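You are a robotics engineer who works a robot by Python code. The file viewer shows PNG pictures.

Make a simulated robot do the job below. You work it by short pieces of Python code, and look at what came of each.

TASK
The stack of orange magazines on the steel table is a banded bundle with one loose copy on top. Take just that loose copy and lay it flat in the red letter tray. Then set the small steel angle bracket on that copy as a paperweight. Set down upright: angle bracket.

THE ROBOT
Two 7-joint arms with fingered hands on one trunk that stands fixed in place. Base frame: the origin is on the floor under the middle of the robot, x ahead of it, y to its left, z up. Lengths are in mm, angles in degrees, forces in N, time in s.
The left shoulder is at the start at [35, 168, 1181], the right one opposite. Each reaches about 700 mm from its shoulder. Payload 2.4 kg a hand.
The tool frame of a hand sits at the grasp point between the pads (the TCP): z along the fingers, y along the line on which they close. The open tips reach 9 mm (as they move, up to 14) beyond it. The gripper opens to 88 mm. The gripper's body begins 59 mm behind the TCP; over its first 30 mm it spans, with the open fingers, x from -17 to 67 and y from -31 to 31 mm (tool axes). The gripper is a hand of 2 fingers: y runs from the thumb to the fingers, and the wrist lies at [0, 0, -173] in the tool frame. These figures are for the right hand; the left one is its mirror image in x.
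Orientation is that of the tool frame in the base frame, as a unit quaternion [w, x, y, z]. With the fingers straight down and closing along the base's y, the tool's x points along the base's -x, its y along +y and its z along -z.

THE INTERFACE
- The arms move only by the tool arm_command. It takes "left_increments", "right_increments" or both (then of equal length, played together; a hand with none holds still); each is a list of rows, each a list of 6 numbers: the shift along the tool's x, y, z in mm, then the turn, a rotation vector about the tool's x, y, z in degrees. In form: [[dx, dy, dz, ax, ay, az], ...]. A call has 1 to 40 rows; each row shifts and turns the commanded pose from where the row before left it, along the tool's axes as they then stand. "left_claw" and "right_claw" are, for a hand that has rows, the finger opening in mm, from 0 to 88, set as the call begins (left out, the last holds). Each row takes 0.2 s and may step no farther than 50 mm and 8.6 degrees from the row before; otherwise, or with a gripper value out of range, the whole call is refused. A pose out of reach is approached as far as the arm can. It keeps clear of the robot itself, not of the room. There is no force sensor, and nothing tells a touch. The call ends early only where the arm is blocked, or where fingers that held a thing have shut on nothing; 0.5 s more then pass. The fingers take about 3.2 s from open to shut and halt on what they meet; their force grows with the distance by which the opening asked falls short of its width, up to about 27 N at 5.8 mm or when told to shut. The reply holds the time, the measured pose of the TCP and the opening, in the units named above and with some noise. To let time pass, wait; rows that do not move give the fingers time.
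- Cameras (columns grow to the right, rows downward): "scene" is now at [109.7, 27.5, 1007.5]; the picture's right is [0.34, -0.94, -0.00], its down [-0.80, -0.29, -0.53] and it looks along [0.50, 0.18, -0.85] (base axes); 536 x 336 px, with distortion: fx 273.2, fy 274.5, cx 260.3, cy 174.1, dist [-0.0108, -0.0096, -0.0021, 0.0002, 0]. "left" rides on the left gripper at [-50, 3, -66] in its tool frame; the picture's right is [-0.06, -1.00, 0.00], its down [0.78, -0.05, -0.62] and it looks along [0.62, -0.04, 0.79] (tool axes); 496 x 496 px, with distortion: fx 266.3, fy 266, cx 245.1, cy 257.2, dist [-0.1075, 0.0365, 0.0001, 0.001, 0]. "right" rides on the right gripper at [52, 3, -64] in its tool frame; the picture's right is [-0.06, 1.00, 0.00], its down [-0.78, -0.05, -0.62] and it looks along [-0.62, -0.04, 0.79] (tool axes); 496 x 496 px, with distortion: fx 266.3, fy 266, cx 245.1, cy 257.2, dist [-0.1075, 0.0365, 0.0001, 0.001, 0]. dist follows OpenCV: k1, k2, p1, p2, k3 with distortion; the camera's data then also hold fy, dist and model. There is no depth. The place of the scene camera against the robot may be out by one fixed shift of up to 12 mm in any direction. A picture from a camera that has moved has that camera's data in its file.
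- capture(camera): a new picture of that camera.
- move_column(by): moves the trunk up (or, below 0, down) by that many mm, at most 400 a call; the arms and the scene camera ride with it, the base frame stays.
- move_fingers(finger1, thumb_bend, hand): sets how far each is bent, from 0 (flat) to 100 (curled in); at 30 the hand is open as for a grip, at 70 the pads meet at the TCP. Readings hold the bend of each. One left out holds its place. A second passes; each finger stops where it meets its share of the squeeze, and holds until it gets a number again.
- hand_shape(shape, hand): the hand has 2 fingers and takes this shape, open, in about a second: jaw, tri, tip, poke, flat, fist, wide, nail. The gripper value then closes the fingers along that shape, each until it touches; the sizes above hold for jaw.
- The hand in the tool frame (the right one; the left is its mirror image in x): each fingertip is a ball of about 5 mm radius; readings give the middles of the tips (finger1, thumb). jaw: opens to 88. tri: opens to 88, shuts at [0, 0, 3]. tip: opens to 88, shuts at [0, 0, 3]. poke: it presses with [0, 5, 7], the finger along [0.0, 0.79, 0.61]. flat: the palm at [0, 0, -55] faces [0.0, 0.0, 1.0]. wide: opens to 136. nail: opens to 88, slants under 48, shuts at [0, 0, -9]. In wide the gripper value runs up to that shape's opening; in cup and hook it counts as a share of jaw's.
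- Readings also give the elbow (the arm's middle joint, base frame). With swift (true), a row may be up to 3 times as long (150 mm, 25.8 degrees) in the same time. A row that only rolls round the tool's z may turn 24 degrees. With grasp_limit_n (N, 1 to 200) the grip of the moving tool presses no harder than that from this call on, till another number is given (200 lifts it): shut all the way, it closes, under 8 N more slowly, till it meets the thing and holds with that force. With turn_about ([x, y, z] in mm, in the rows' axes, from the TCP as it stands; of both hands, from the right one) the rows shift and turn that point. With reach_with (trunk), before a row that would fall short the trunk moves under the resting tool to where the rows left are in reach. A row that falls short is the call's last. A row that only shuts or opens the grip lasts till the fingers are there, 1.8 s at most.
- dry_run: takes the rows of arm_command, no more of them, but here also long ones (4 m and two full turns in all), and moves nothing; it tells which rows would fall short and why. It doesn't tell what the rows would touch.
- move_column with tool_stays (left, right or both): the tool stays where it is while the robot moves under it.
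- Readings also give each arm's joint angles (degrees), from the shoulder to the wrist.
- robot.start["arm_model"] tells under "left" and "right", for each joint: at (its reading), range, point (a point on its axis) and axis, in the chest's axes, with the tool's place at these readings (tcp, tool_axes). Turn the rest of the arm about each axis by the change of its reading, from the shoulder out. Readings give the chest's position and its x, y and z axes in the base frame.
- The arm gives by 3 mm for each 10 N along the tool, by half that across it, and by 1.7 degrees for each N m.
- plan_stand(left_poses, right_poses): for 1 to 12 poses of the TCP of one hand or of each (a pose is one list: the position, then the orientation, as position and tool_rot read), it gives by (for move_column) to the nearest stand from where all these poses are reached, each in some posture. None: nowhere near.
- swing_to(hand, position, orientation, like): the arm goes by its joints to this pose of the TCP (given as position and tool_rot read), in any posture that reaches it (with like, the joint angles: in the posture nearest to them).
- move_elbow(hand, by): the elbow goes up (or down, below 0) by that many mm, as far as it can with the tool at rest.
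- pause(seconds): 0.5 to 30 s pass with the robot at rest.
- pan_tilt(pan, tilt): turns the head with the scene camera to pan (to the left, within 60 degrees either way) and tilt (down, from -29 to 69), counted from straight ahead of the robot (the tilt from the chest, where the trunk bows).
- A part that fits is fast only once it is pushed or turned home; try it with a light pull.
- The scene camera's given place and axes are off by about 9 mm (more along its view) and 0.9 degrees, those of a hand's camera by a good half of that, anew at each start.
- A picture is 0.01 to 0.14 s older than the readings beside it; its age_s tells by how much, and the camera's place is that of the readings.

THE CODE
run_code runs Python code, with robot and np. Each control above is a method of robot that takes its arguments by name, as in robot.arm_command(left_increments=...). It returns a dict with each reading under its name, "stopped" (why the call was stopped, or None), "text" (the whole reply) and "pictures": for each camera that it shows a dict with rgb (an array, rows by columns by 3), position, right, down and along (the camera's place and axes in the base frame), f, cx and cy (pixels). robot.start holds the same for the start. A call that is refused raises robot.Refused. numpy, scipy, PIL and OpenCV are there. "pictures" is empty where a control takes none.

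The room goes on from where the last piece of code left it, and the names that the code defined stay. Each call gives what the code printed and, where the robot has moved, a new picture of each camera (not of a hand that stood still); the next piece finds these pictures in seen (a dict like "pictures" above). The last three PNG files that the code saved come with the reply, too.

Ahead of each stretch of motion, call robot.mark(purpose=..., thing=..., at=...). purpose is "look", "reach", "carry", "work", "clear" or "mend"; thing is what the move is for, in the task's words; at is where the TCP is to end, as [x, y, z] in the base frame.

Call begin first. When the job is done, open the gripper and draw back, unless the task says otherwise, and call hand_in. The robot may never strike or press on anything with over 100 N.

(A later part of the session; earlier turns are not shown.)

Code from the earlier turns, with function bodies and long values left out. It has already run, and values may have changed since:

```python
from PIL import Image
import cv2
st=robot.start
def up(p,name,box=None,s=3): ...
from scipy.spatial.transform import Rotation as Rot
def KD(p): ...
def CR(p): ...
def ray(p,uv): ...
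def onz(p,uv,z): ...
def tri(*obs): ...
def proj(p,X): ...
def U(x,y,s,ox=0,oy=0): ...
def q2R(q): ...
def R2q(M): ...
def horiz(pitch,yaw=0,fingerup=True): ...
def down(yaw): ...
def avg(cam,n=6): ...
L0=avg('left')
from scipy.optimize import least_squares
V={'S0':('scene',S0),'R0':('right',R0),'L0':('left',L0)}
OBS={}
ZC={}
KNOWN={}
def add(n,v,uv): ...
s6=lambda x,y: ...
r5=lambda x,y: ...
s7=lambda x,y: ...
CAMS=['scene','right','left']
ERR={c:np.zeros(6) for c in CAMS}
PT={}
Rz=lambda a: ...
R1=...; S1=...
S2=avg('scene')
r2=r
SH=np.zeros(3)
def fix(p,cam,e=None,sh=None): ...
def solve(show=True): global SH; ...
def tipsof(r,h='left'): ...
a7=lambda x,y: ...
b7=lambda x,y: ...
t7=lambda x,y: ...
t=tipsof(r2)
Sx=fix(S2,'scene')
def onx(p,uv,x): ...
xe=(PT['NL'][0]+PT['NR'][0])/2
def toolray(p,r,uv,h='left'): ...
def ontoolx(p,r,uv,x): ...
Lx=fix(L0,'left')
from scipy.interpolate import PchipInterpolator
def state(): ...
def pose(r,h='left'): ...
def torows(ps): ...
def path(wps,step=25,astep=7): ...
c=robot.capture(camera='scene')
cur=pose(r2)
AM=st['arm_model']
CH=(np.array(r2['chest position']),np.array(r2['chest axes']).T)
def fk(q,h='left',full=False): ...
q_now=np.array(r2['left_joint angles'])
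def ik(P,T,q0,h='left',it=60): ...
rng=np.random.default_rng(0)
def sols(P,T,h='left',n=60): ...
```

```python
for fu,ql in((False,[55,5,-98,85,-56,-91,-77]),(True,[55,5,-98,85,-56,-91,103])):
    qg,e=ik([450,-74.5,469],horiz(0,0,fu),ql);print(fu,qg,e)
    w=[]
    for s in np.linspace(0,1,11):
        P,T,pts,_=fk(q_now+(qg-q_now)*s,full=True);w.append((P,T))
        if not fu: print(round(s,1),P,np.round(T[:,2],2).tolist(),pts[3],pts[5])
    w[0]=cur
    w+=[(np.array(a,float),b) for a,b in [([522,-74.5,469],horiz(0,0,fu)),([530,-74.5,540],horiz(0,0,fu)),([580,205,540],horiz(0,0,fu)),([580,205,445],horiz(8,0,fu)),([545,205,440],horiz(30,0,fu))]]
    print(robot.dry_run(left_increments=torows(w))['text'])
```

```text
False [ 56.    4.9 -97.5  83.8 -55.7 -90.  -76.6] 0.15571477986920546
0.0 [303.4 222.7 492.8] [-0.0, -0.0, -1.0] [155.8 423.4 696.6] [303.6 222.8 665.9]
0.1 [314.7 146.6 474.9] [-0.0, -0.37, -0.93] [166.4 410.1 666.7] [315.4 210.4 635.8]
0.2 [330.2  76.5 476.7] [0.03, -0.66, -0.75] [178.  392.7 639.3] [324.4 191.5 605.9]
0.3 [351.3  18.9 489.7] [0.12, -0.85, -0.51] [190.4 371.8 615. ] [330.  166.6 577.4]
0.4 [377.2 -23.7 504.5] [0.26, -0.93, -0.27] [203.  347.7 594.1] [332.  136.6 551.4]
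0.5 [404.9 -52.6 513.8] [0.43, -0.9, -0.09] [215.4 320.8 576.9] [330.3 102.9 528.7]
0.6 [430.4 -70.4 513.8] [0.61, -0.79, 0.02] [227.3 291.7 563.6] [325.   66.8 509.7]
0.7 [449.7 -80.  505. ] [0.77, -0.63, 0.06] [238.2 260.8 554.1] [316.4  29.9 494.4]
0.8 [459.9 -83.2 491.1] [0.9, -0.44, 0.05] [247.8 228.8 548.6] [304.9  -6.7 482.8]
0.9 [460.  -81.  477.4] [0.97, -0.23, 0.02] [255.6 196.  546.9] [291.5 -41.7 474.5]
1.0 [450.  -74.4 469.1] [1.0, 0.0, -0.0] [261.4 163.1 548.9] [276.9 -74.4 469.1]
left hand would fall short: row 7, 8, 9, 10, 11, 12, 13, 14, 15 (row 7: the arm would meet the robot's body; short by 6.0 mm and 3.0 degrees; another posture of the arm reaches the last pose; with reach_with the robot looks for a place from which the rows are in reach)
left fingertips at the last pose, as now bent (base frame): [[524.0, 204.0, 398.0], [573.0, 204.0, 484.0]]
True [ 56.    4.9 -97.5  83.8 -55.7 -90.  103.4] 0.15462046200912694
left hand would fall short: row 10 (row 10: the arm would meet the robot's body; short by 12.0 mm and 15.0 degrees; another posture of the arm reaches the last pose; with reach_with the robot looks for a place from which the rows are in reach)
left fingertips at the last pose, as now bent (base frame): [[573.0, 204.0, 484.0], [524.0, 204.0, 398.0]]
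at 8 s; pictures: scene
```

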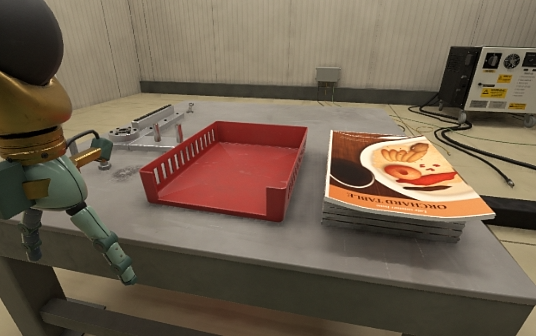

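```python
def W(*a): return [(np.array(p,float),M) for p,M in a]
for pre,yaw in(([465,-66,471],-15),([465,-62,471],-22),([470,-70,471],-10)):
    qg,e=ik(pre,horiz(0,yaw),[55,12,-95,88,-58,-75,100])
    w=[fk(q_now+(qg-q_now)*s) for s in np.linspace(0,1,9)];w[0]=cur;w[-1]=(np.array(pre,float),horiz(0,yaw))
    tail=W(([495,-72,469],horiz(0,yaw*.4)),([522,-74.5,469],horiz(0,0)),([530,-74.5,540],horiz(0,0)),([555,60,550],horiz(0,0)),([580,205,540],horiz(0,0)),([580,205,445],horiz(8,0)),([545,205,440],horiz(30,0)))
    print(pre,yaw,robot.dry_run(left_increments=torows(w+tail))['text'].split('\n')[0])
    print('  direct',robot.dry_run(left_increments=torows([w[0],w[-1]]+tail))['text'].split('\n')[0])
    tail=W(([495,-72,469],horiz(0,yaw*.4)),([522,-74.5,469],horiz(0,0)),([530,-74.5,520],horiz(-12,0)),([555,60,530],horiz(-12,0)),([580,205,520],horiz(-12,0)),([580,205,445],horiz(8,0)))
    print('  pitchup',robot.dry_run(left_increments=torows(w+tail))['text'].split('\n')[0])
```

```text
[465, -66, 471] -15 every row is in reach
  direct left hand would fall short: row 1, 2, 3, 4, 5, 6, 7, 8 (row 1: joint 3, 5 at its end (1 is at the shoulder); short by 82.0 mm and 32.0 degrees; another posture of the arm reaches the last pose; with reach_with the robot looks for a place from which the rows are in reach)
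  pitchup every row is in reach
[465, -62, 471] -22 every row is in reach
  direct left hand would fall short: row 1, 2, 3, 4, 5, 6, 7, 8 (row 1: joint 3, 5 at its end (1 is at the shoulder); short by 115.0 mm and 47.0 degrees; another posture of the arm reaches the last pose; with reach_with the robot looks for a place from which the rows are in reach)
  pitchup every row is in reach
[470, -70, 471] -10 every row is in reach
  direct left hand would fall short: row 1, 2, 3, 4, 5, 6, 7, 8 (row 1: joint 3, 5 at its end (1 is at the shoulder); short by 64.0 mm and 25.0 degrees; another posture of the arm reaches the last pose; with reach_with the robot looks for a place from which the rows are in reach)
  pitchup every row is in reach
at 8 s; pictures: scene
```

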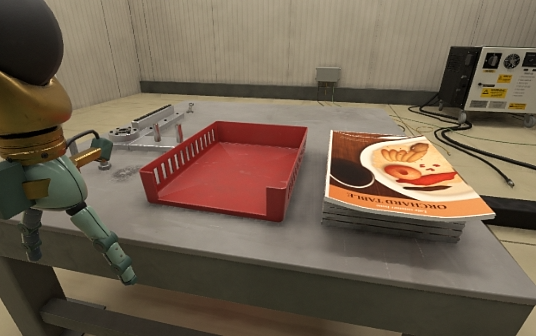

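```python
pre=[465,-70,470];qg,e=ik(pre,horiz(0,-10),[55,12,-95,88,-58,-75,100])
def jpath(q0,q1,start,end,n):
    w=np.ones(n);w[0]=w[-1]=.4;w[1]=w[-2]=.8
    ss=np.r_[0,np.cumsum(w)]/w.sum();a=fk(q0);b=fk(q1);ps=[]
    for s in ss:
        P,T=fk(q0+(q1-q0)*s);ps.append((P+(1-s)*(start[0]-a[0])+s*(end[0]-b[0]),Rot.from_matrix(T).as_matrix()))
    ps[0]=start;ps[-1]=end;return ps
ps=jpath(q_now,qg,cur,(np.array(pre,float),horiz(0,-10)),24)
rows=torows(ps);a=np.array(rows)
mx=max(max((P+T@np.array([0,y,10]))[0] for y in(-35,35)) for P,T in ps)
print(np.linalg.norm(a[:,:3],axis=1).max(),np.linalg.norm(a[:,3:],axis=1).max(),mx,min(P[2] for P,T in ps))
d=robot.dry_run(left_increments=rows)['text'];print(d)
if d.startswith('every') and mx<486 and np.linalg.norm(a[:,3:],axis=1).max()<8.6:
    robot.mark(purpose="reach",thing="loose copy",at=pre)
    r=robot.arm_command(left_increments=rows,left_claw=40);print(r['text'])
```

```text
31.767280427183895 11.839946084744161 479.9982207348535 470.0
left hand would fall short: row 24 (row 24: the arm would meet the robot's body; short by 2.0 mm and 3.0 degrees; another posture of the arm reaches the last pose; with reach_with the robot looks for a place from which the rows are in reach)
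left fingertips at the last pose, as now bent (base frame): [[468.0, -71.0, 521.0], [468.0, -71.0, 422.0]]
at 8 s; pictures: scene
```

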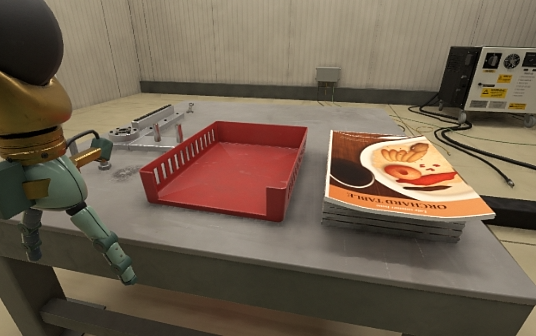

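```python
pre=[465,-66,470];yw=-16;qg,e=ik(pre,horiz(0,yw),[55,12,-95,88,-58,-75,100])
ps=jpath(q_now,qg,cur,(np.array(pre,float),horiz(0,yw)),33)
rows=torows(ps);a=np.array(rows)
mx=max(max((P+T@np.array([0,y,10]))[0] for y in(-35,35)) for P,T in ps)
print(np.linalg.norm(a[:,:3],axis=1).max(),np.linalg.norm(a[:,3:],axis=1).max(),mx,min(P[2] for P,T in ps))
tail=W(([495,-72,469],horiz(0,-7)),([524,-74.5,469],horiz(0,0)),([530,-74.5,520],horiz(-8,0)),([580,205,530],horiz(-8,0)),([580,205,445],horiz(8,0)),([545,205,440],horiz(30,0)))
d=robot.dry_run(left_increments=torows(ps+tail))['text'];print(d)
if d.startswith('every') and mx<486 and np.linalg.norm(a[:,3:],axis=1).max()<8.6:
    robot.mark(purpose="reach",thing="loose copy",at=pre)
    r=robot.arm_command(left_increments=rows,left_claw=40);print(r['text'])
```

```text
22.157216308289236 8.278755508215141 475.4813306607119 470.0
every row is in reach
left fingertips at the last pose, as now bent (base frame): [[573.0, 204.0, 484.0], [524.0, 204.0, 398.0]]
time: 16.8
left_position: [464.6, -67.9, 472.2]
left_tool_rot: [0.566, 0.566, 0.421, 0.427]
left_gripper_width: 39.5
left_shape: jaw
left_bend: [52.0, 52.0]
left_fingertips: [[-0.5, 24.7, 2.8], [0.2, -25.9, 3.0]]
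left_joint angles: [25.5, 7.1, -53.5, 92.5, -85.2, -37.2, 92.2]
left_elbow: [145.5, 177.6, 504.4]
right_position: [385.2, -357.6, 458.7]
right_tool_rot: [-0.003, 0.0, 1.0, 0.0]
right_gripper_width: 88.4
right_shape: jaw
right_bend: [30.0, 30.0]
right_fingertips: [[0.4, 49.2, 4.1], [0.1, -50.1, 3.0]]
right_joint angles: [30.0, 73.4, -25.1, 105.2, 69.5, -79.1, -68.0]
right_elbow: [149.3, -424.2, 688.2]
left joints allow a turn about the tool's z of: [270.0, -20.0]
trunk travel left (down, up): [-10.0, 840.0]
chest position: [95.7, -0.9, 781.7]
chest axes: [[0.9267, 0.0006, -0.3758], [0.0, 1.0, 0.0016], [0.3758, -0.0014, 0.9267]]
head pan, tilt: [14.9, 24.9]
at 17 s; pictures: scene, left
```

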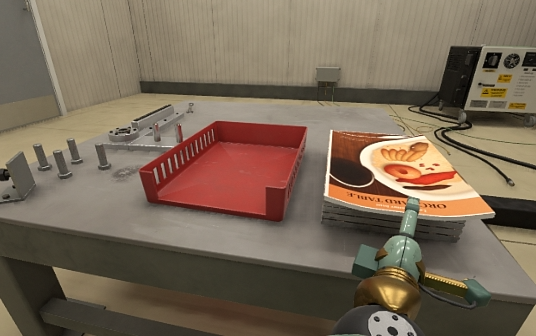

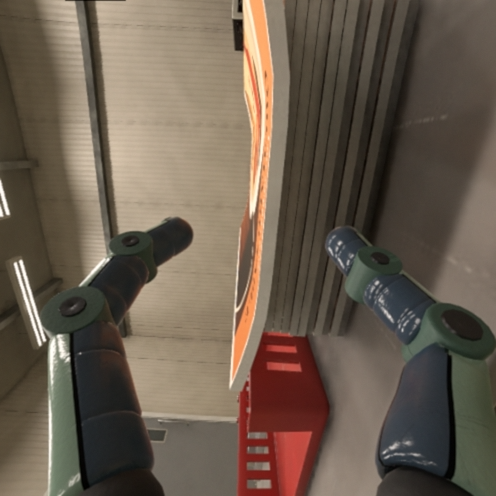

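```python
r3=r;L3=avg('left');S3=avg('scene')
Lx=fix(L3,'left')
for a,x in [((73,307),-10),((130,241),-8.5),((462,324),-10),((381,259),-8.5),((177,233),0),((343,243),0)]: print('hand',ontoolx(Lx,r3,a,x))
im=Image.fromarray(L3['rgb'].astype('uint8')).resize((1488,1488),Image.LANCZOS);im.save('a.png')
up(S3,'b.png',box=(0,120,130,220),s=10)
up(S3,'c.png',box=(310,170,510,336),s=6)
```

```text
hand [-10.   32.4 -36.5]
hand [ -8.5  30.  -14.1]
hand [-10.  -39.3 -36.7]
hand [ -8.5 -31.8 -16. ]
hand [ 0.  22.7  2.8]
hand [  0.  -29.7   2.3]
at 17 s; pictures: a.png, b.png, c.png
```

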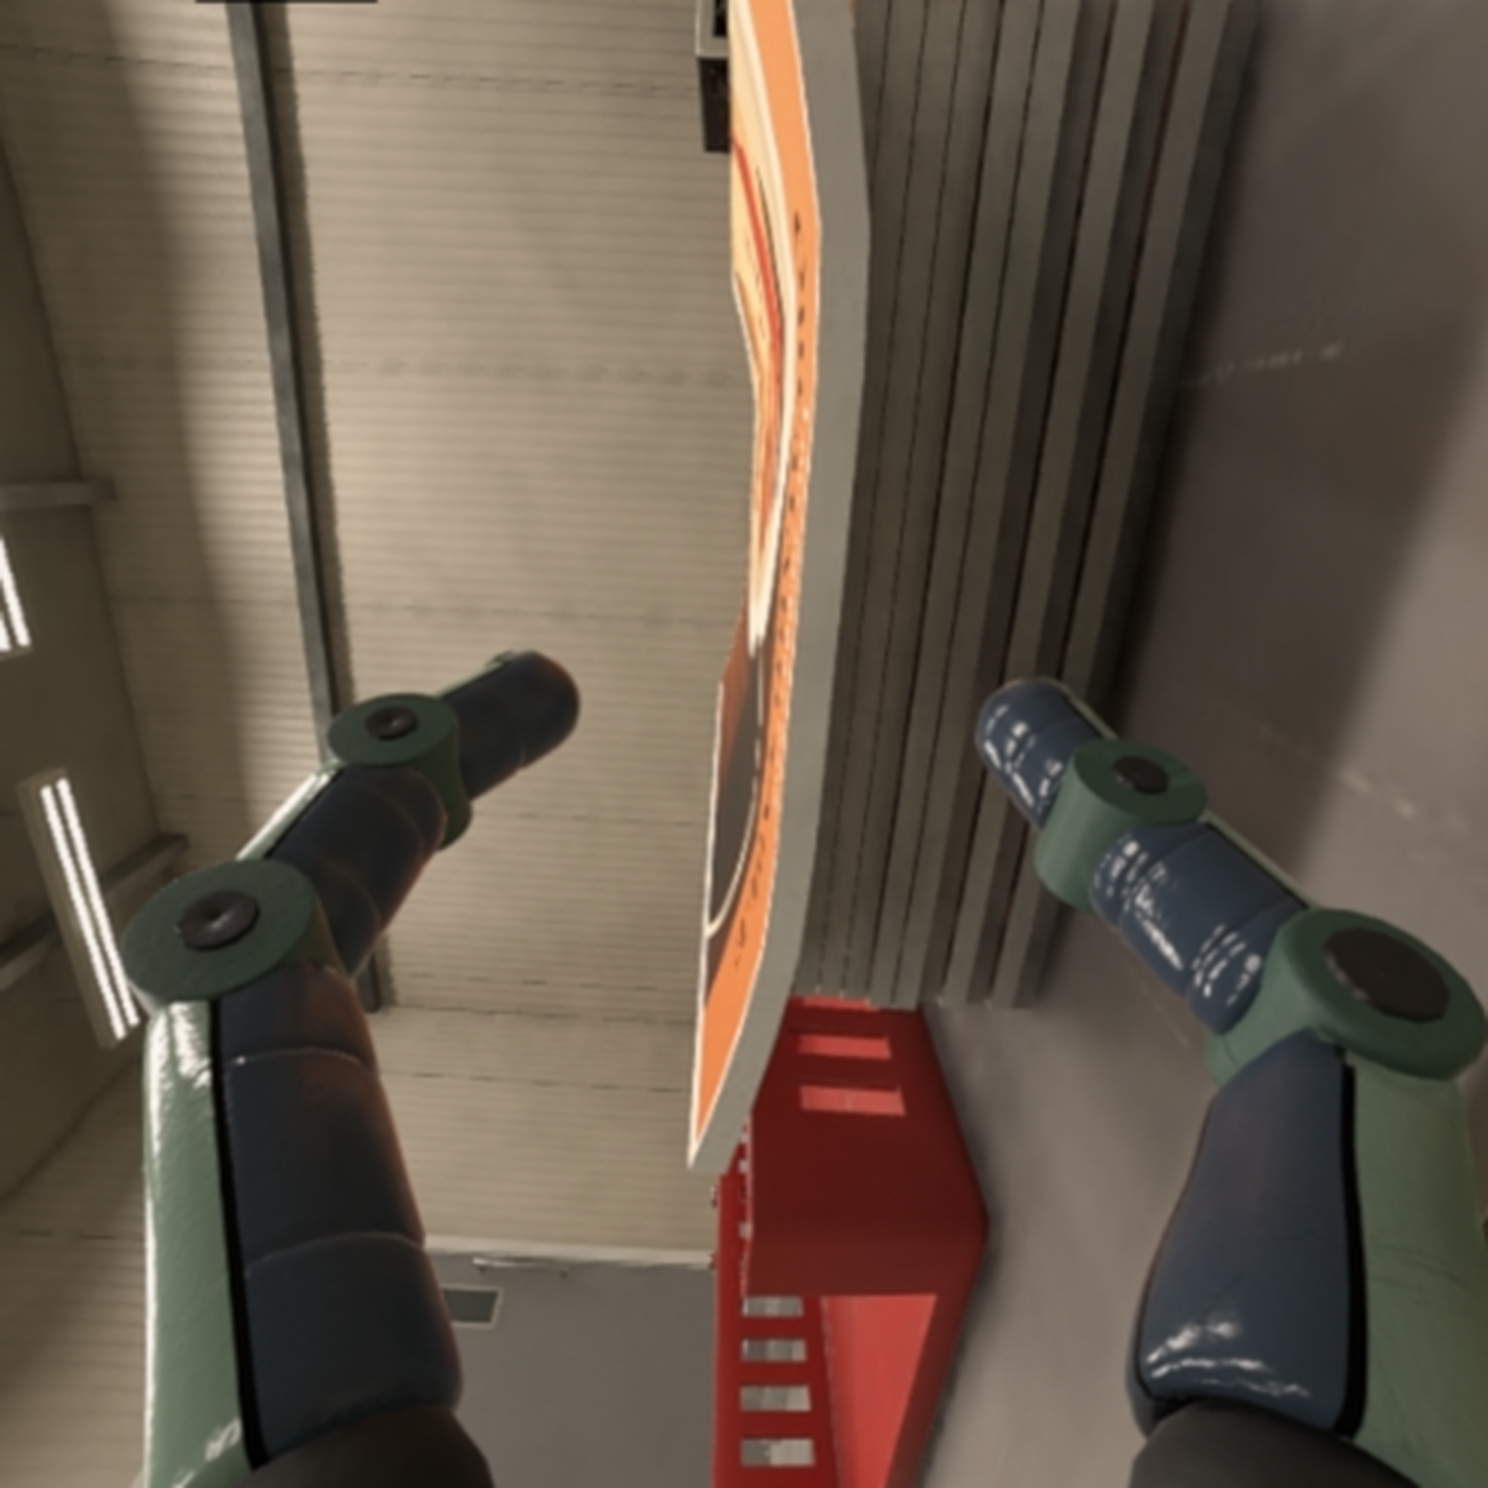

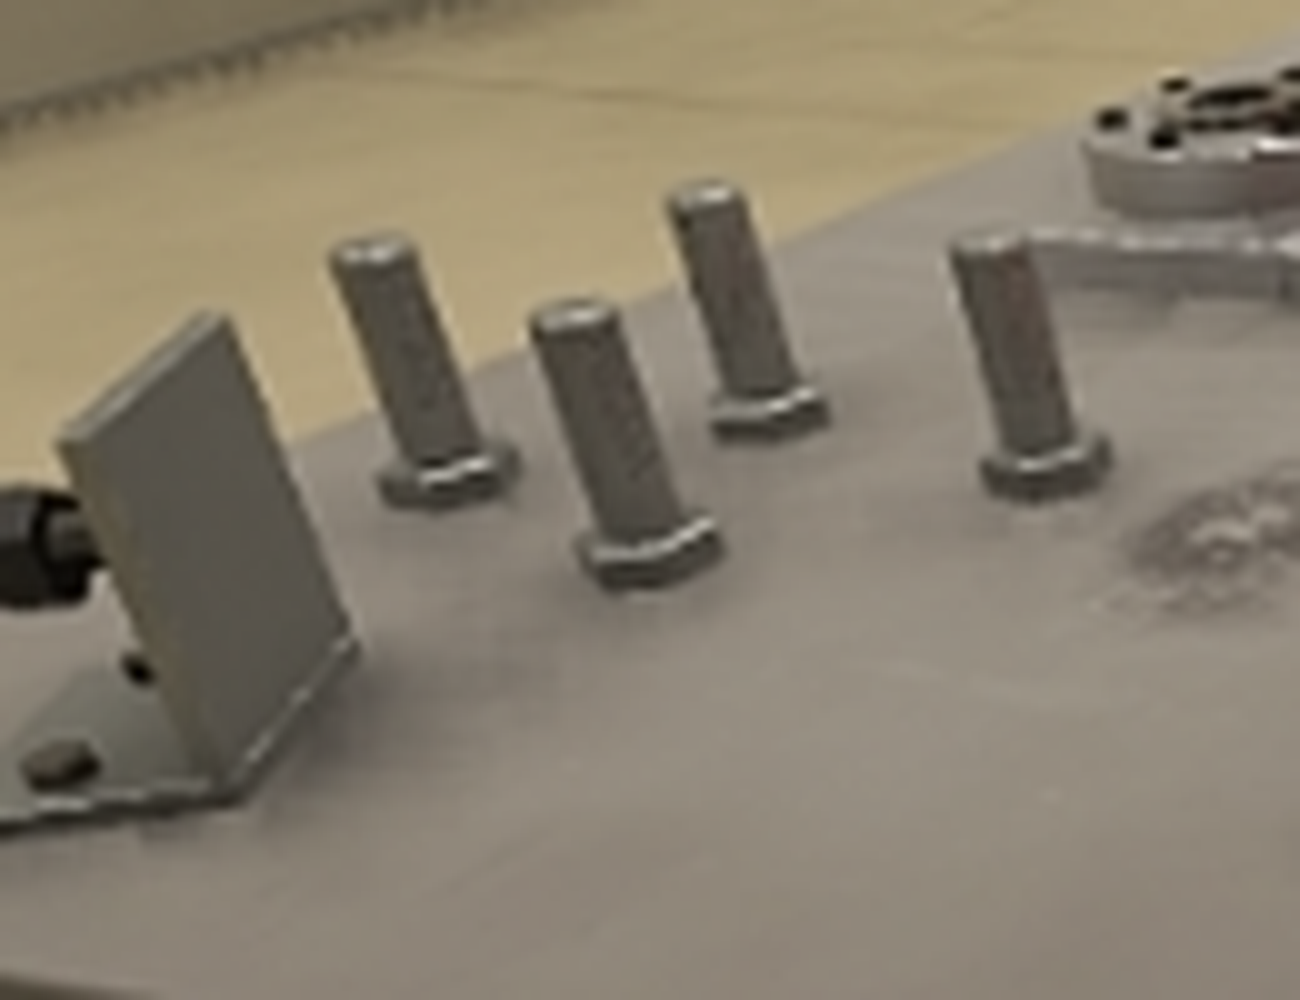

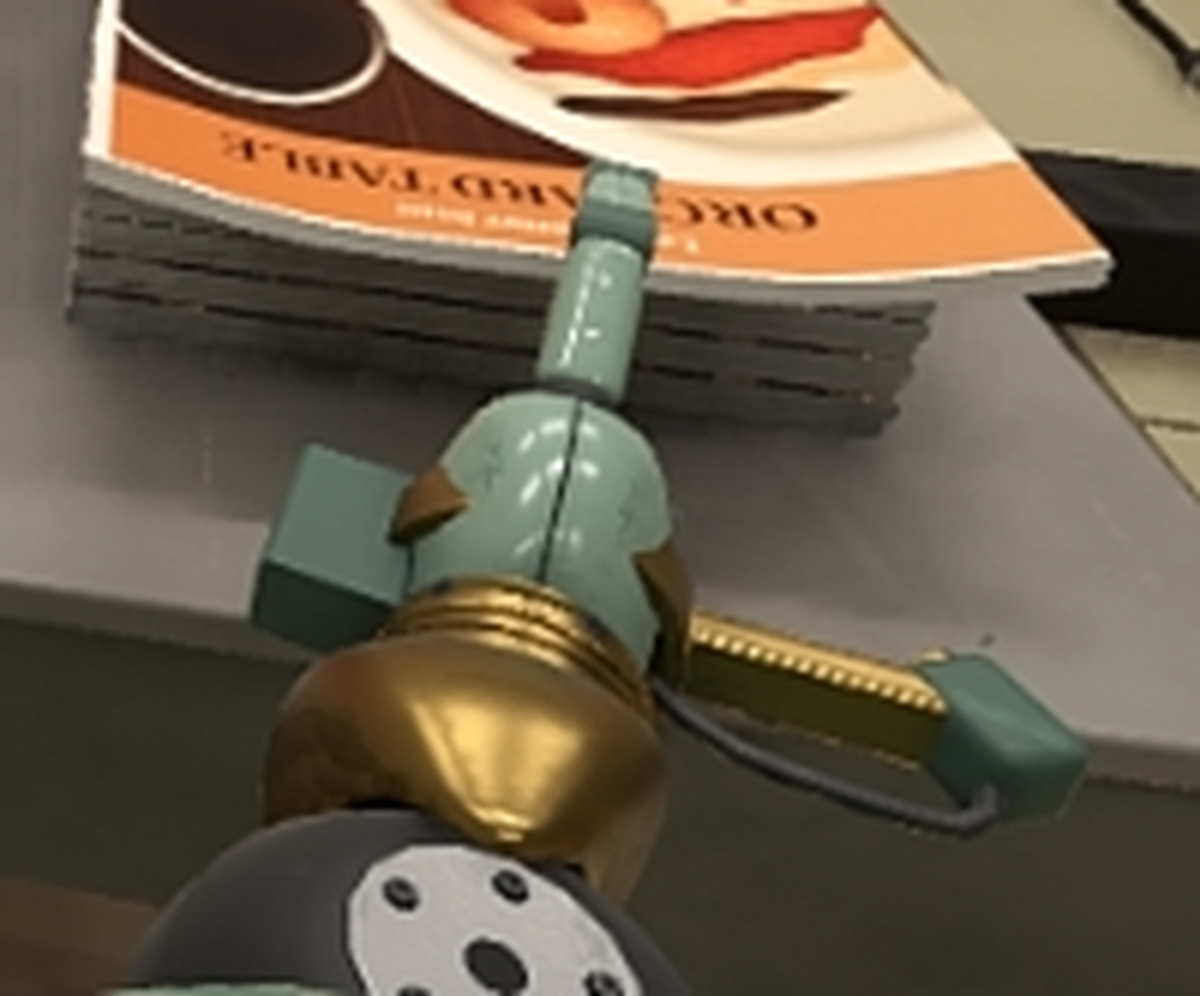

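```python
V.update(L3=('left',L3),S3=('scene',S3))
t=tipsof(r3);KNOWN['tipF3']=(t[0],1);KNOWN['tipT3']=(t[1],1)
add('tipF3','L3',U(529,700,3));add('tipT3','L3',U(1027,727,3))
add('NL','L3',U(690,1167,3));add('BNL','L3',U(1033,1006,3));add('openR','L3',U(935,1295,3))
ZC['BNL']=(401.5,1.5);ZC['BNR']=(401.5,1.5)
s10=lambda x,y:U(x,y,10,0,120)
for n,a in dict(brT1=(68,443),br2=(238,790),br3=(358,648),brh1=(60,766),brT2=(215,314)).items(): add(n,'S3',s10(*a))
add('brT2','S0',U(484,380,9,60,50))
solve(['NL','NR','FR','FL','BNL','BNR','BFR','openR','openL','stubR','topFR','topFL','floorFL','tipF3','tipT3','tabNR','brT1','brT2','br1','br2','br3','knob'])
Lx=fix(L3,'left');xe=(PT['NL'][0]+PT['NR'][0])/2
for a in[(820,230),(868,230),(812,450),(855,450),(800,640),(835,640),(775,900),(806,900)]: print(a,onx(Lx,U(*a,3),xe))
for a in[(1258,20),(1190,330),(1125,620),(1033,1006),(988,1220),(922,1012),(915,1480)]: print(a,onz(Lx,U(*a,3),401.5))
```

```text
scene [1.4, 1.22, 15.38, -0.25, 0.44, 0.28]
right [6.57, 3.08, 4.12, 0.0, 0.24, -0.04]
left [-4.59, 1.48, 6.09, -0.08, -0.44, -0.04]
[-0.1 -3.8 -6.3]
tabNR [ 458.1 -234.7  399. ] sd [1.5 1.4 1.5] {'S0': 0.2, 'R0': 0.1, 'S1': 0.7, 'R1': 0.5}
NL [493.7  23.9 479.9] sd [1.3 1.1 0.7] {'S0': 1.1, 'R0': 0.4, 'S1': 0.2, 'S2': 0.2, 'L3': 0.2}
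NR [ 492.4 -168.1  484.1] sd [1.4 1.3 1. ] {'S0': 0.6, 'R0': 0.8, 'S1': 0.8, 'S2': 0.1, 'R1': 0.2}
FR [ 797.3 -167.9  485.7] sd [2.7 1.6 1.6] {'S0': 0.8, 'R0': 0.7, 'S1': 0.2, 'S2': 0.3}
BFR [ 852.5 -167.9  466. ] sd [4.3 1.9 3.2] {'S0': 0.4, 'R0': 0.4}
FL [804.8  23.5 480.9] sd [2.7 1.6 1.4] {'S0': 0.7, 'S2': 0.1, 'R1': 0.4}
BNL [543.   24.3 401.4] sd [1.9 1.2 1.1] {'S1': 0.9, 'S2': 0.0, 'L3': 0.3}
BNR [ 544.  -169.2  401.3] sd [2.6 1.9 1.5] {'S1': 0.5, 'S2': 0.4}
openL [530.9 305.8 413.2] sd [3.9 3.1 3.3] {'S0': 0.2, 'S1': 0.3, 'S2': 0.2}
openR [528.7 110.8 413.9] sd [1.7 1.4 1. ] {'S0': 0.3, 'S1': 0.6, 'S2': 0.1, 'L3': 0.3}
stubR [526.7 110.  464.2] sd [3.8 1.5 2.7] {'S0': 0.3, 'S1': 0.7, 'S2': 0.4}
topFL [864.9 332.5 468.2] sd [6.3 3.2 3. ] {'S0': 0.2, 'S1': 0.1, 'S2': 0.1}
topFR [867.9  82.  466.6] sd [6.2 1.6 2.8] {'S0': 0.1, 'S1': 0.1, 'S2': 0.1}
floorFL [866.1 327.4 406.5] sd [7.2 3.5 3.9] {'S0': 0.1, 'S1': 0.5, 'S2': 0.4}
br1 [452.5 593.6 407.1] sd [3.5 6.1 4.3] {'S0': 0.2, 'S1': 0.2}
br2 [479.8 555.5 406. ] sd [2.9 4.7 3. ] {'S0': 0.3, 'S1': 0.3, 'S3': 0.4}
br3 [527.7 586.9 406. ] sd [3.3 5.  3.1] {'S0': 0.3, 'S1': 0.3, 'S3': 0.3}
brT1 [477.2 556.9 475.7] sd [2.7 4.4 2.4] {'S0': 0.8, 'S1': 0.1, 'S3': 0.4}
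knob [485.  597.5 447.7] sd [3.5 5.6 3.7] {'S0': 0.1, 'S1': 0.1}
tipF3 [466.9 -69.1 496.9] sd [1.  0.7 0.8] {'L3': 0.0}
tipT3 [468.2 -68.5 447.4] sd [1.  0.7 0.7] {'L3': 0.1}
brT2 [525.8 586.7 478.5] sd [2.8 4.4 2.5] {'S0': 0.0, 'S3': 0.0}
(820, 230) [ 493.  -116.7  470.1]
(868, 230) [ 493.  -117.   464.8]
(812, 450) [493.  -93.4 469. ]
(855, 450) [493.  -93.7 464. ]
(800, 640) [493.  -70.5 468.6]
(835, 640) [493.  -70.8 464.2]
(775, 900) [493.  -32.2 469.1]
(806, 900) [493.  -32.5 464.6]
(1258, 20) [ 541.1 -161.1  401.5]
(1190, 330) [ 540.8 -118.2  401.5]
(1125, 620) [542.4 -67.4 401.5]
(1033, 1006) [542.4  24.  401.5]
(988, 1220) [535.6  89.6 401.5]
(922, 1012) [620.1  88.6 401.5]
(915, 1480) [533.6 217.3 401.5]
at 17 s; pictures: none, as the robot has not moved
```

```python
def go(wps,claw=None,step=25,astep=7,dry=True,start=None,**kw):
    global r
    rows,ps=path([start or pose(r)]+W(*wps),step,astep)
    if dry:
        d=robot.dry_run(left_increments=rows)['text']
        if not d.startswith('every'): print('NOT MOVED',len(rows),d);return None
    if claw is not None: kw['left_claw']=claw
    r=robot.arm_command(left_increments=rows,**kw);show();return r
def show():
    P,T=pose(r);z=T[:,2]
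    print('t',r['time'],'stopped',r['stopped'],P,'pitch %.1f yaw %.1f'%(-np.degrees(np.arcsin(z[2])),np.degrees(np.arctan2(z[1],z[0]))),'x',np.round(T[:,0],3).tolist(),'w',r['left_gripper_width'],r['left_bend'],r['left_fingertips'],r['left_joint angles'])
robot.mark(purpose="reach",thing="loose copy",at=[527,-72,467])
go([([495,-71,468],horiz(0,-7)),([527,-72,467],horiz(0,0))],step=12,astep=4)
```

```text
t 18.5 stopped None [527.2 -70.2 466.8] pitch 0.1 yaw -0.0 x [-0.0, 1.0, -0.002] w 39.5 [52.0, 52.0] [[-0.5, 24.7, 2.8], [0.2, -25.9, 3.0]] [36.1, -5.9, -51.8, 71.1, -86.7, -51.1, 97.0]
at 19 s; pictures: scene, left
```

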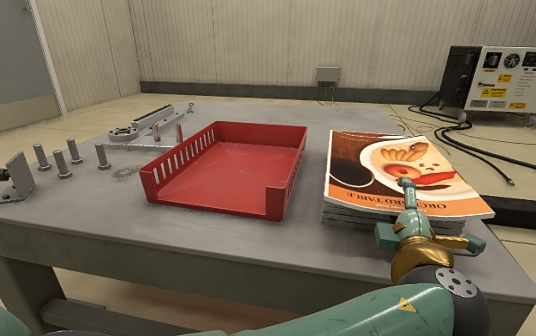

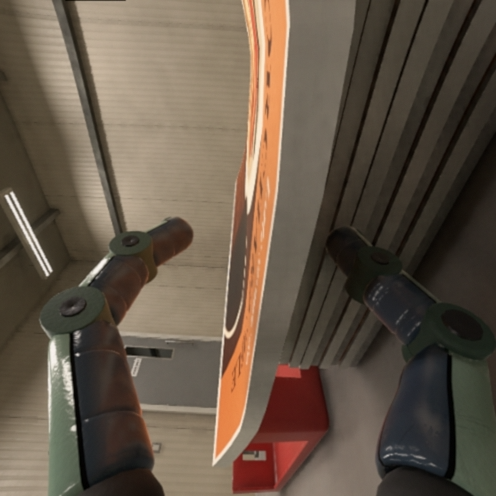

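```python
r4=r;L4=avg('left');S4=avg('scene')
V.update(L4=('left',L4))
Lx=fix(L4,'left')
print(proj(Lx,[PT['NL'],PT['BNL'],PT['openR']]))
for a in[(289,20),(355,20),(283,150),(335,150),(272,280),(311,280),(262,340),(293,340)]: print(a,onx(Lx,a,493))
up(L4,'a.png',s=3);up(S4,'b.png',box=(310,120,510,290),s=6)
print((proj(fix(S4,'scene'),[tipsof(r4)[0]])-[310,120]+.5)*6)
```

```text
[[211.2 465.8]
 [354.3 366.4]
 [306.  441.1]]
(289, 20) [ 493.  -117.7  469.7]
(355, 20) [ 493.  -118.1  464.2]
(283, 150) [ 493.  -106.9  468.8]
(335, 150) [ 493.  -107.3  463.3]
(272, 280) [493.  -88.4 467.7]
(311, 280) [493.  -88.7 462. ]
(262, 340) [493.  -73.3 467.7]
(293, 340) [493.  -73.6 462. ]
[[536.8 379.7]]
at 19 s; pictures: a.png, b.png
```

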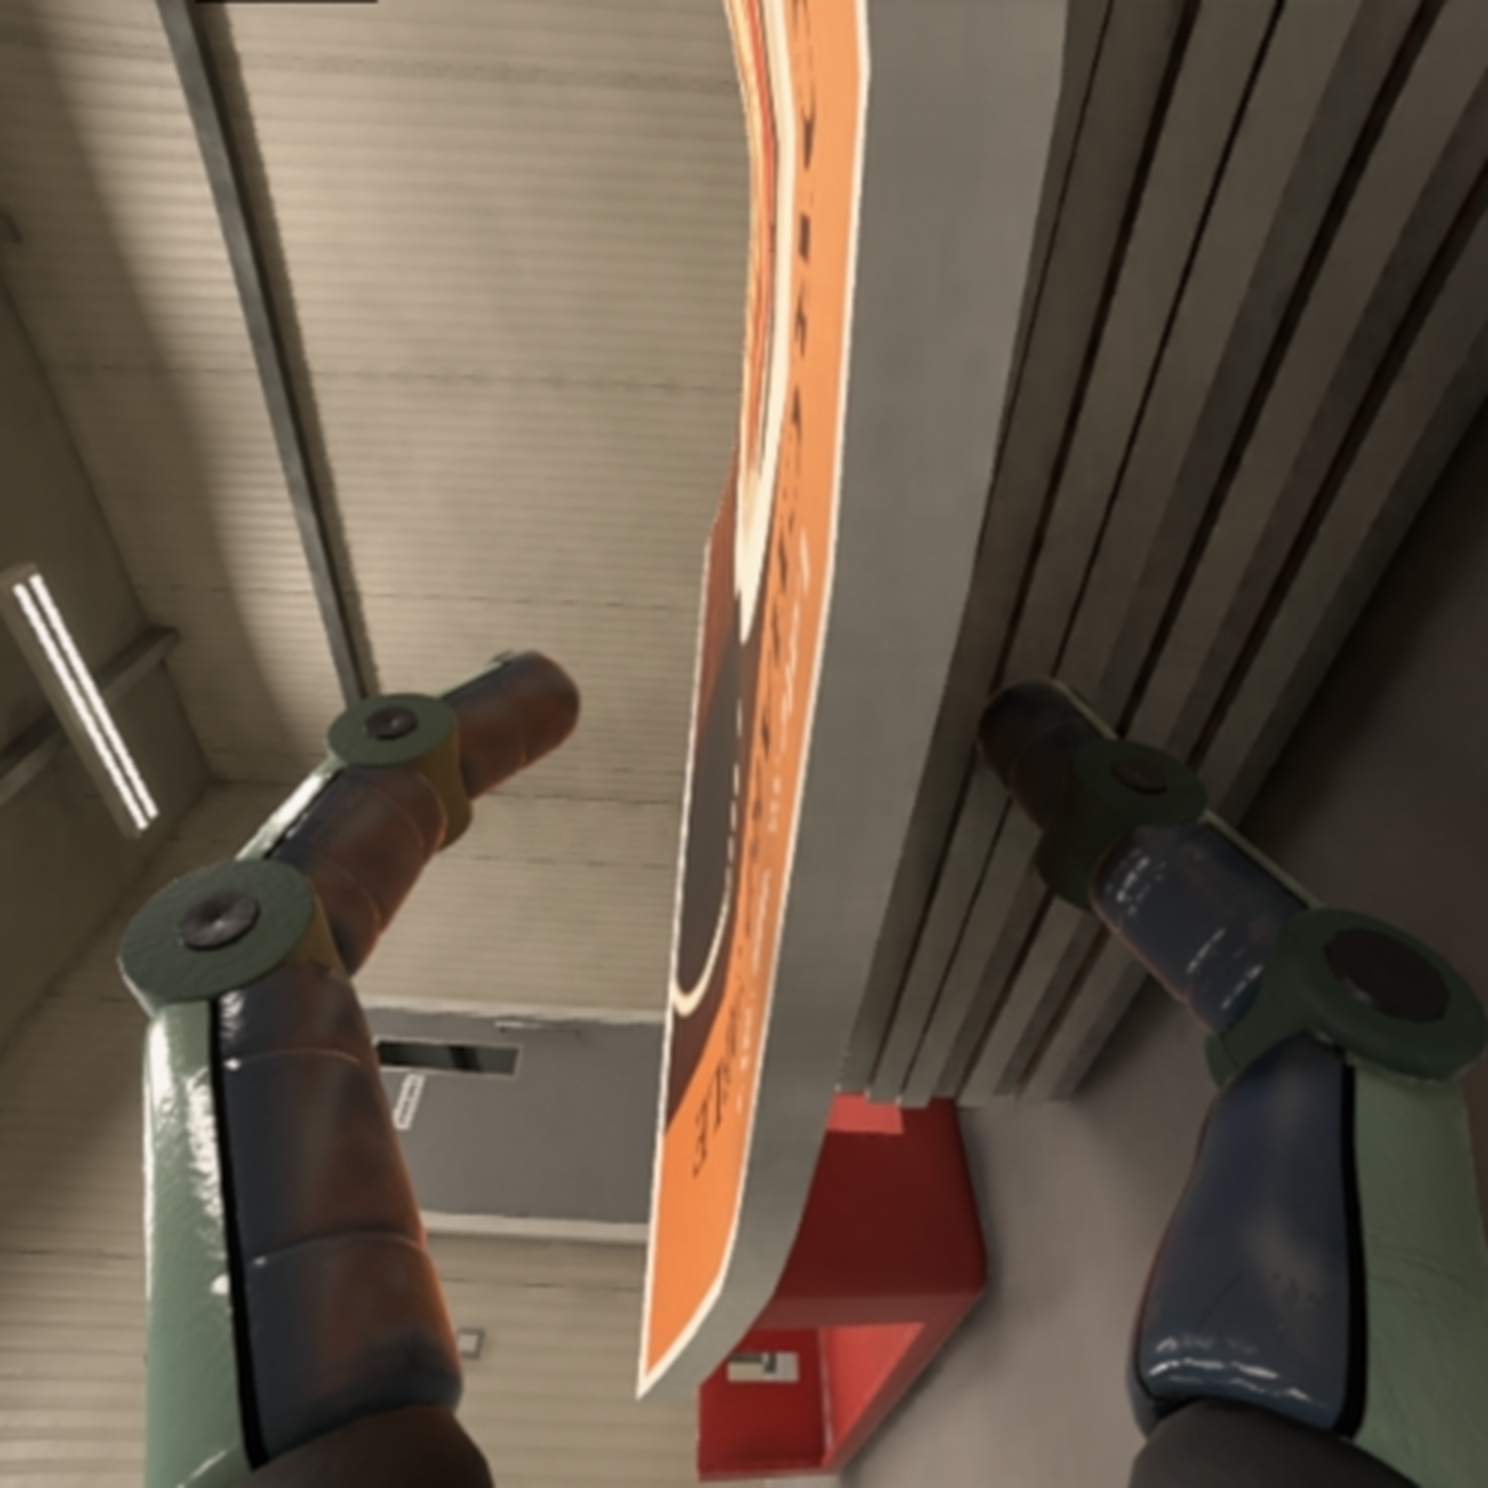

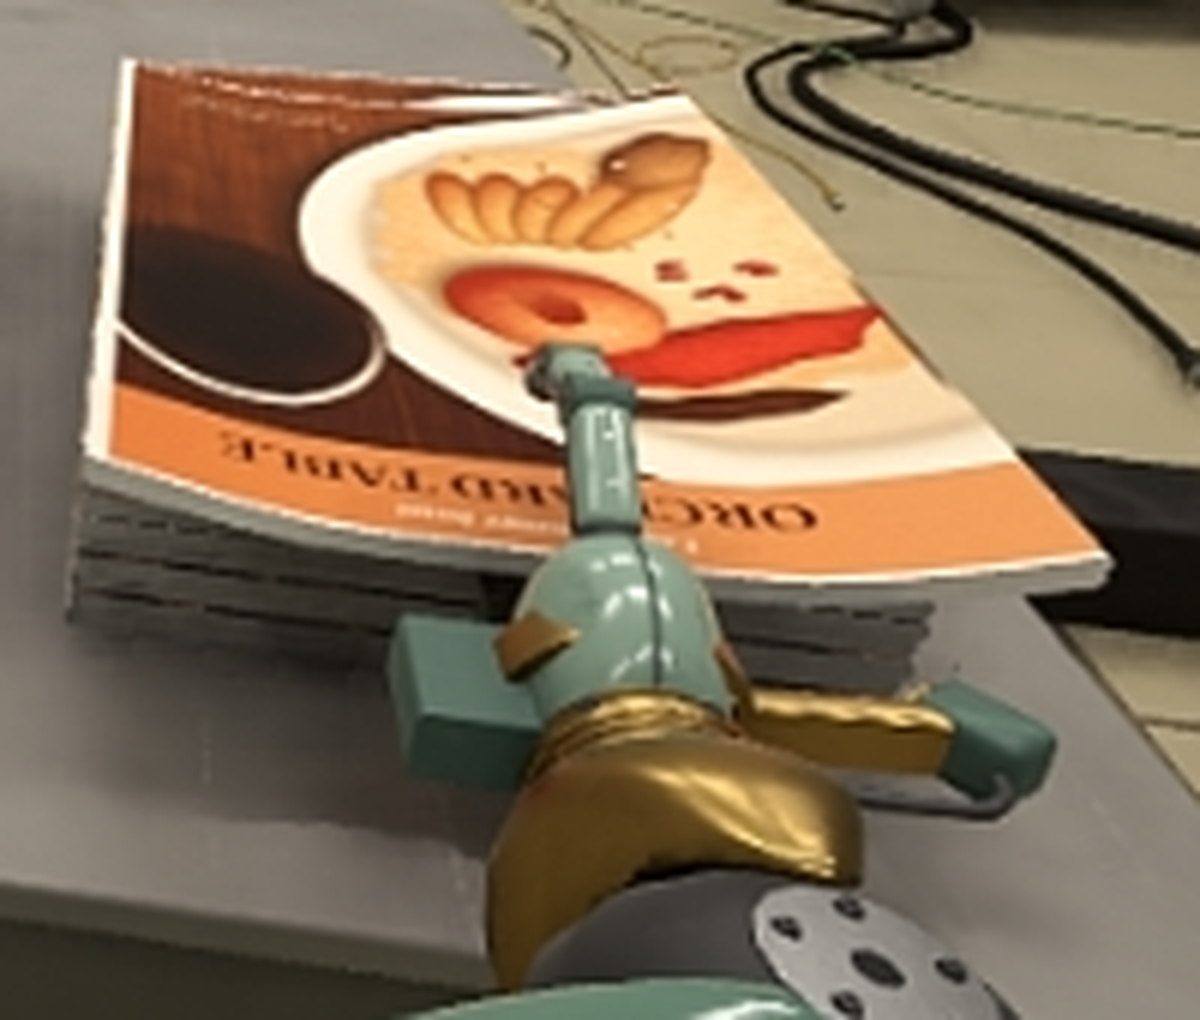

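```python
robot.mark(purpose="reach",thing="loose copy",at=[528,-72,466])
r=robot.arm_command(left_increments=[[-2,-.5,1,0,0,0],[0]*6,[0]*6],left_claw=0);show()
```

```text
t 19.6 stopped None [528.7 -73.9 466.7] pitch 0.2 yaw -0.1 x [0.002, 1.0, -0.002] w 13.1 [63.0, 65.0] [[0.3, 12.9, 3.9], [-0.3, -11.9, 3.1]] [36.6, -6.4, -51.9, 70.0, -86.9, -51.1, 97.6]
at 20 s; pictures: scene, left
```

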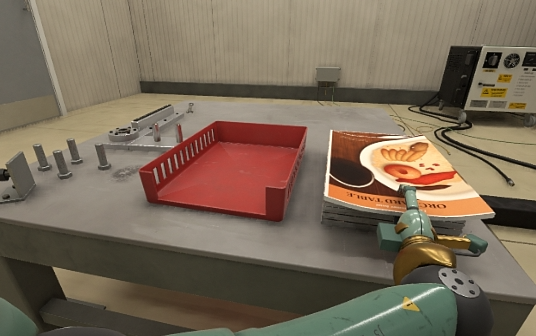

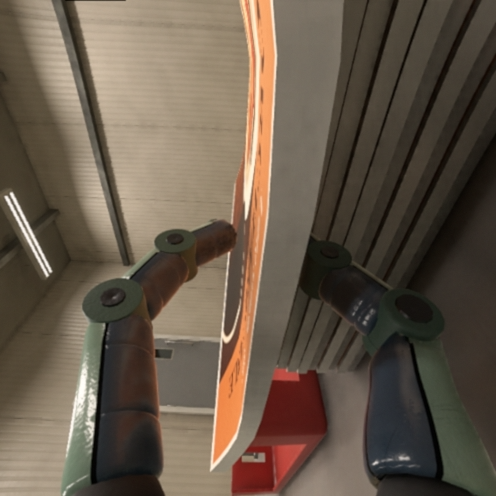

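```python
r=robot.pause(seconds=0.5);show()
L5=avg('left',3);up(L5,'a.png',box=(60,150,460,400),s=4)
```

```text
t 20.3 stopped None [528.7 -73.8 466.7] pitch 0.2 yaw -0.1 x [0.002, 1.0, -0.002] w 0.2 [69.0, 70.0] [[-0.1, 6.0, 3.4], [0.4, -4.8, 3.1]] [36.6, -6.4, -51.9, 70.0, -86.9, -51.1, 97.6]
at 20 s; pictures: scene, left, a.png
```

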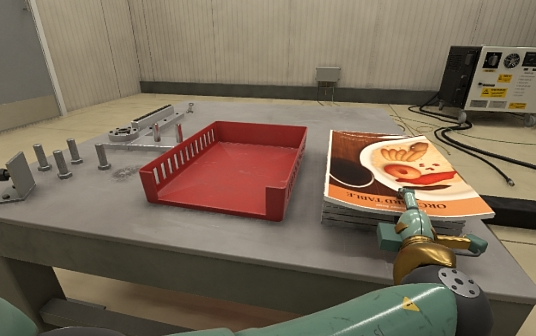

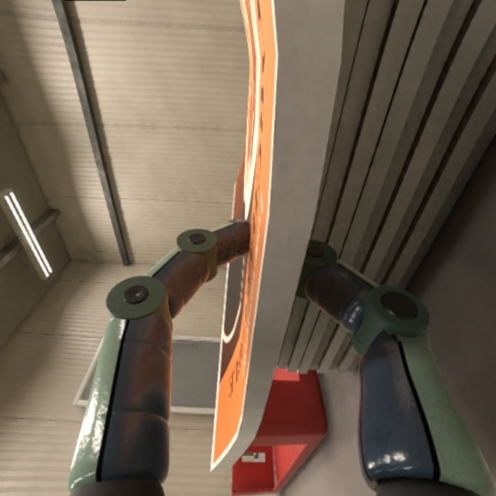

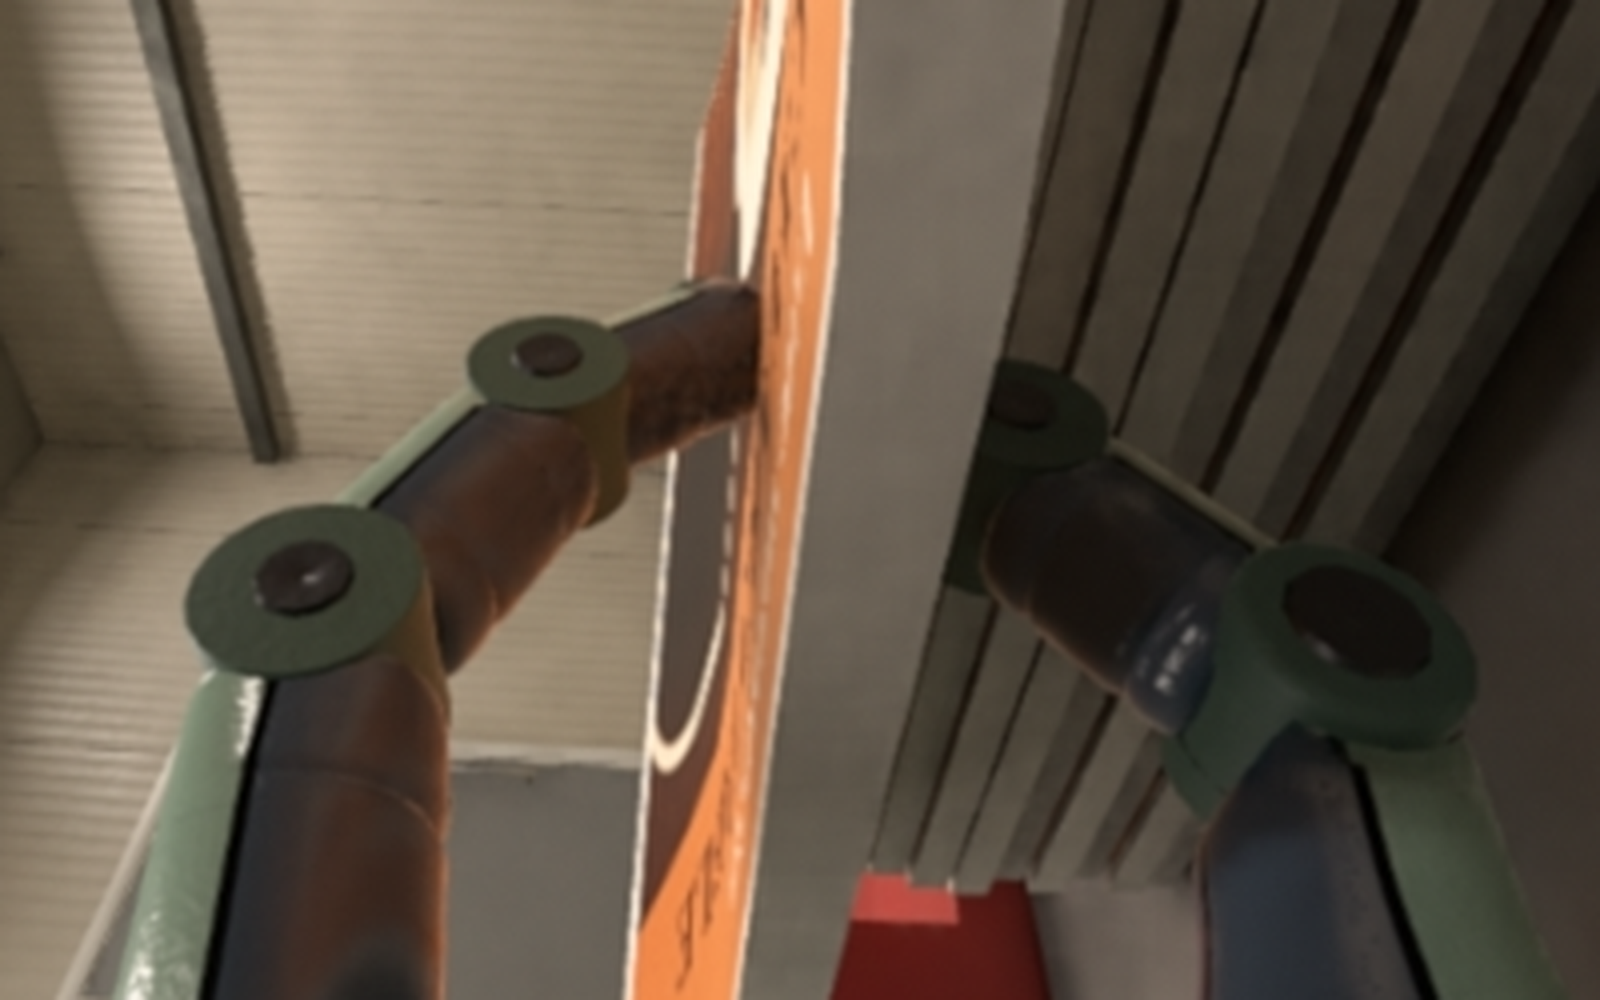

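```python
r5=r;G0=pose(r)
robot.mark(purpose="carry",thing="loose copy",at=[530,-74,505])
go([([530,-74,505],horiz(-5,0))],step=8,astep=2)
```

```text
t 22.0 stopped None [530.2 -73.6 504.7] pitch -4.9 yaw 0.5 x [-0.008, 1.0, -0.0] w 1.5 [69.0, 73.0] [[0.1, 6.6, 3.7], [0.1, -3.4, 1.3]] [36.7, -5.5, -52.0, 76.0, -88.6, -52.3, 94.7]
at 22 s; pictures: scene, left
```

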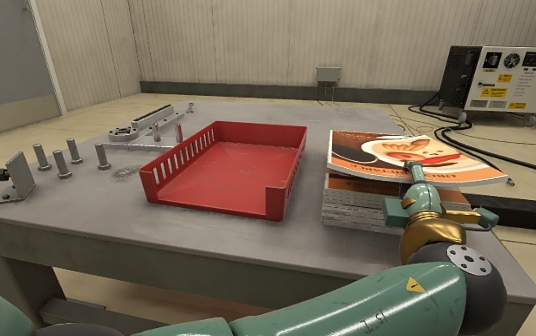

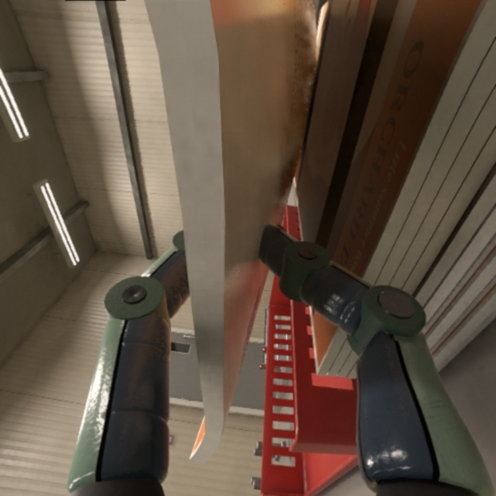

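```python
robot.mark(purpose="carry",thing="loose copy",at=[538,-74,555])
go([([538,-74,555],horiz(-16,0))],step=9,astep=2)
S6=avg('scene',3);up(S6,'a.png',box=(300,80,536,260),s=5)
```

```text
t 24.0 stopped None [538.  -72.5 553.9] pitch -15.9 yaw -0.1 x [0.002, 1.0, 0.002] w 1.6 [68.0, 73.0] [[0.7, 7.4, 4.1], [-0.3, -1.6, 1.6]] [40.9, -4.2, -53.9, 77.5, -95.5, -54.3, 99.2]
at 24 s; pictures: scene, left, a.png
```

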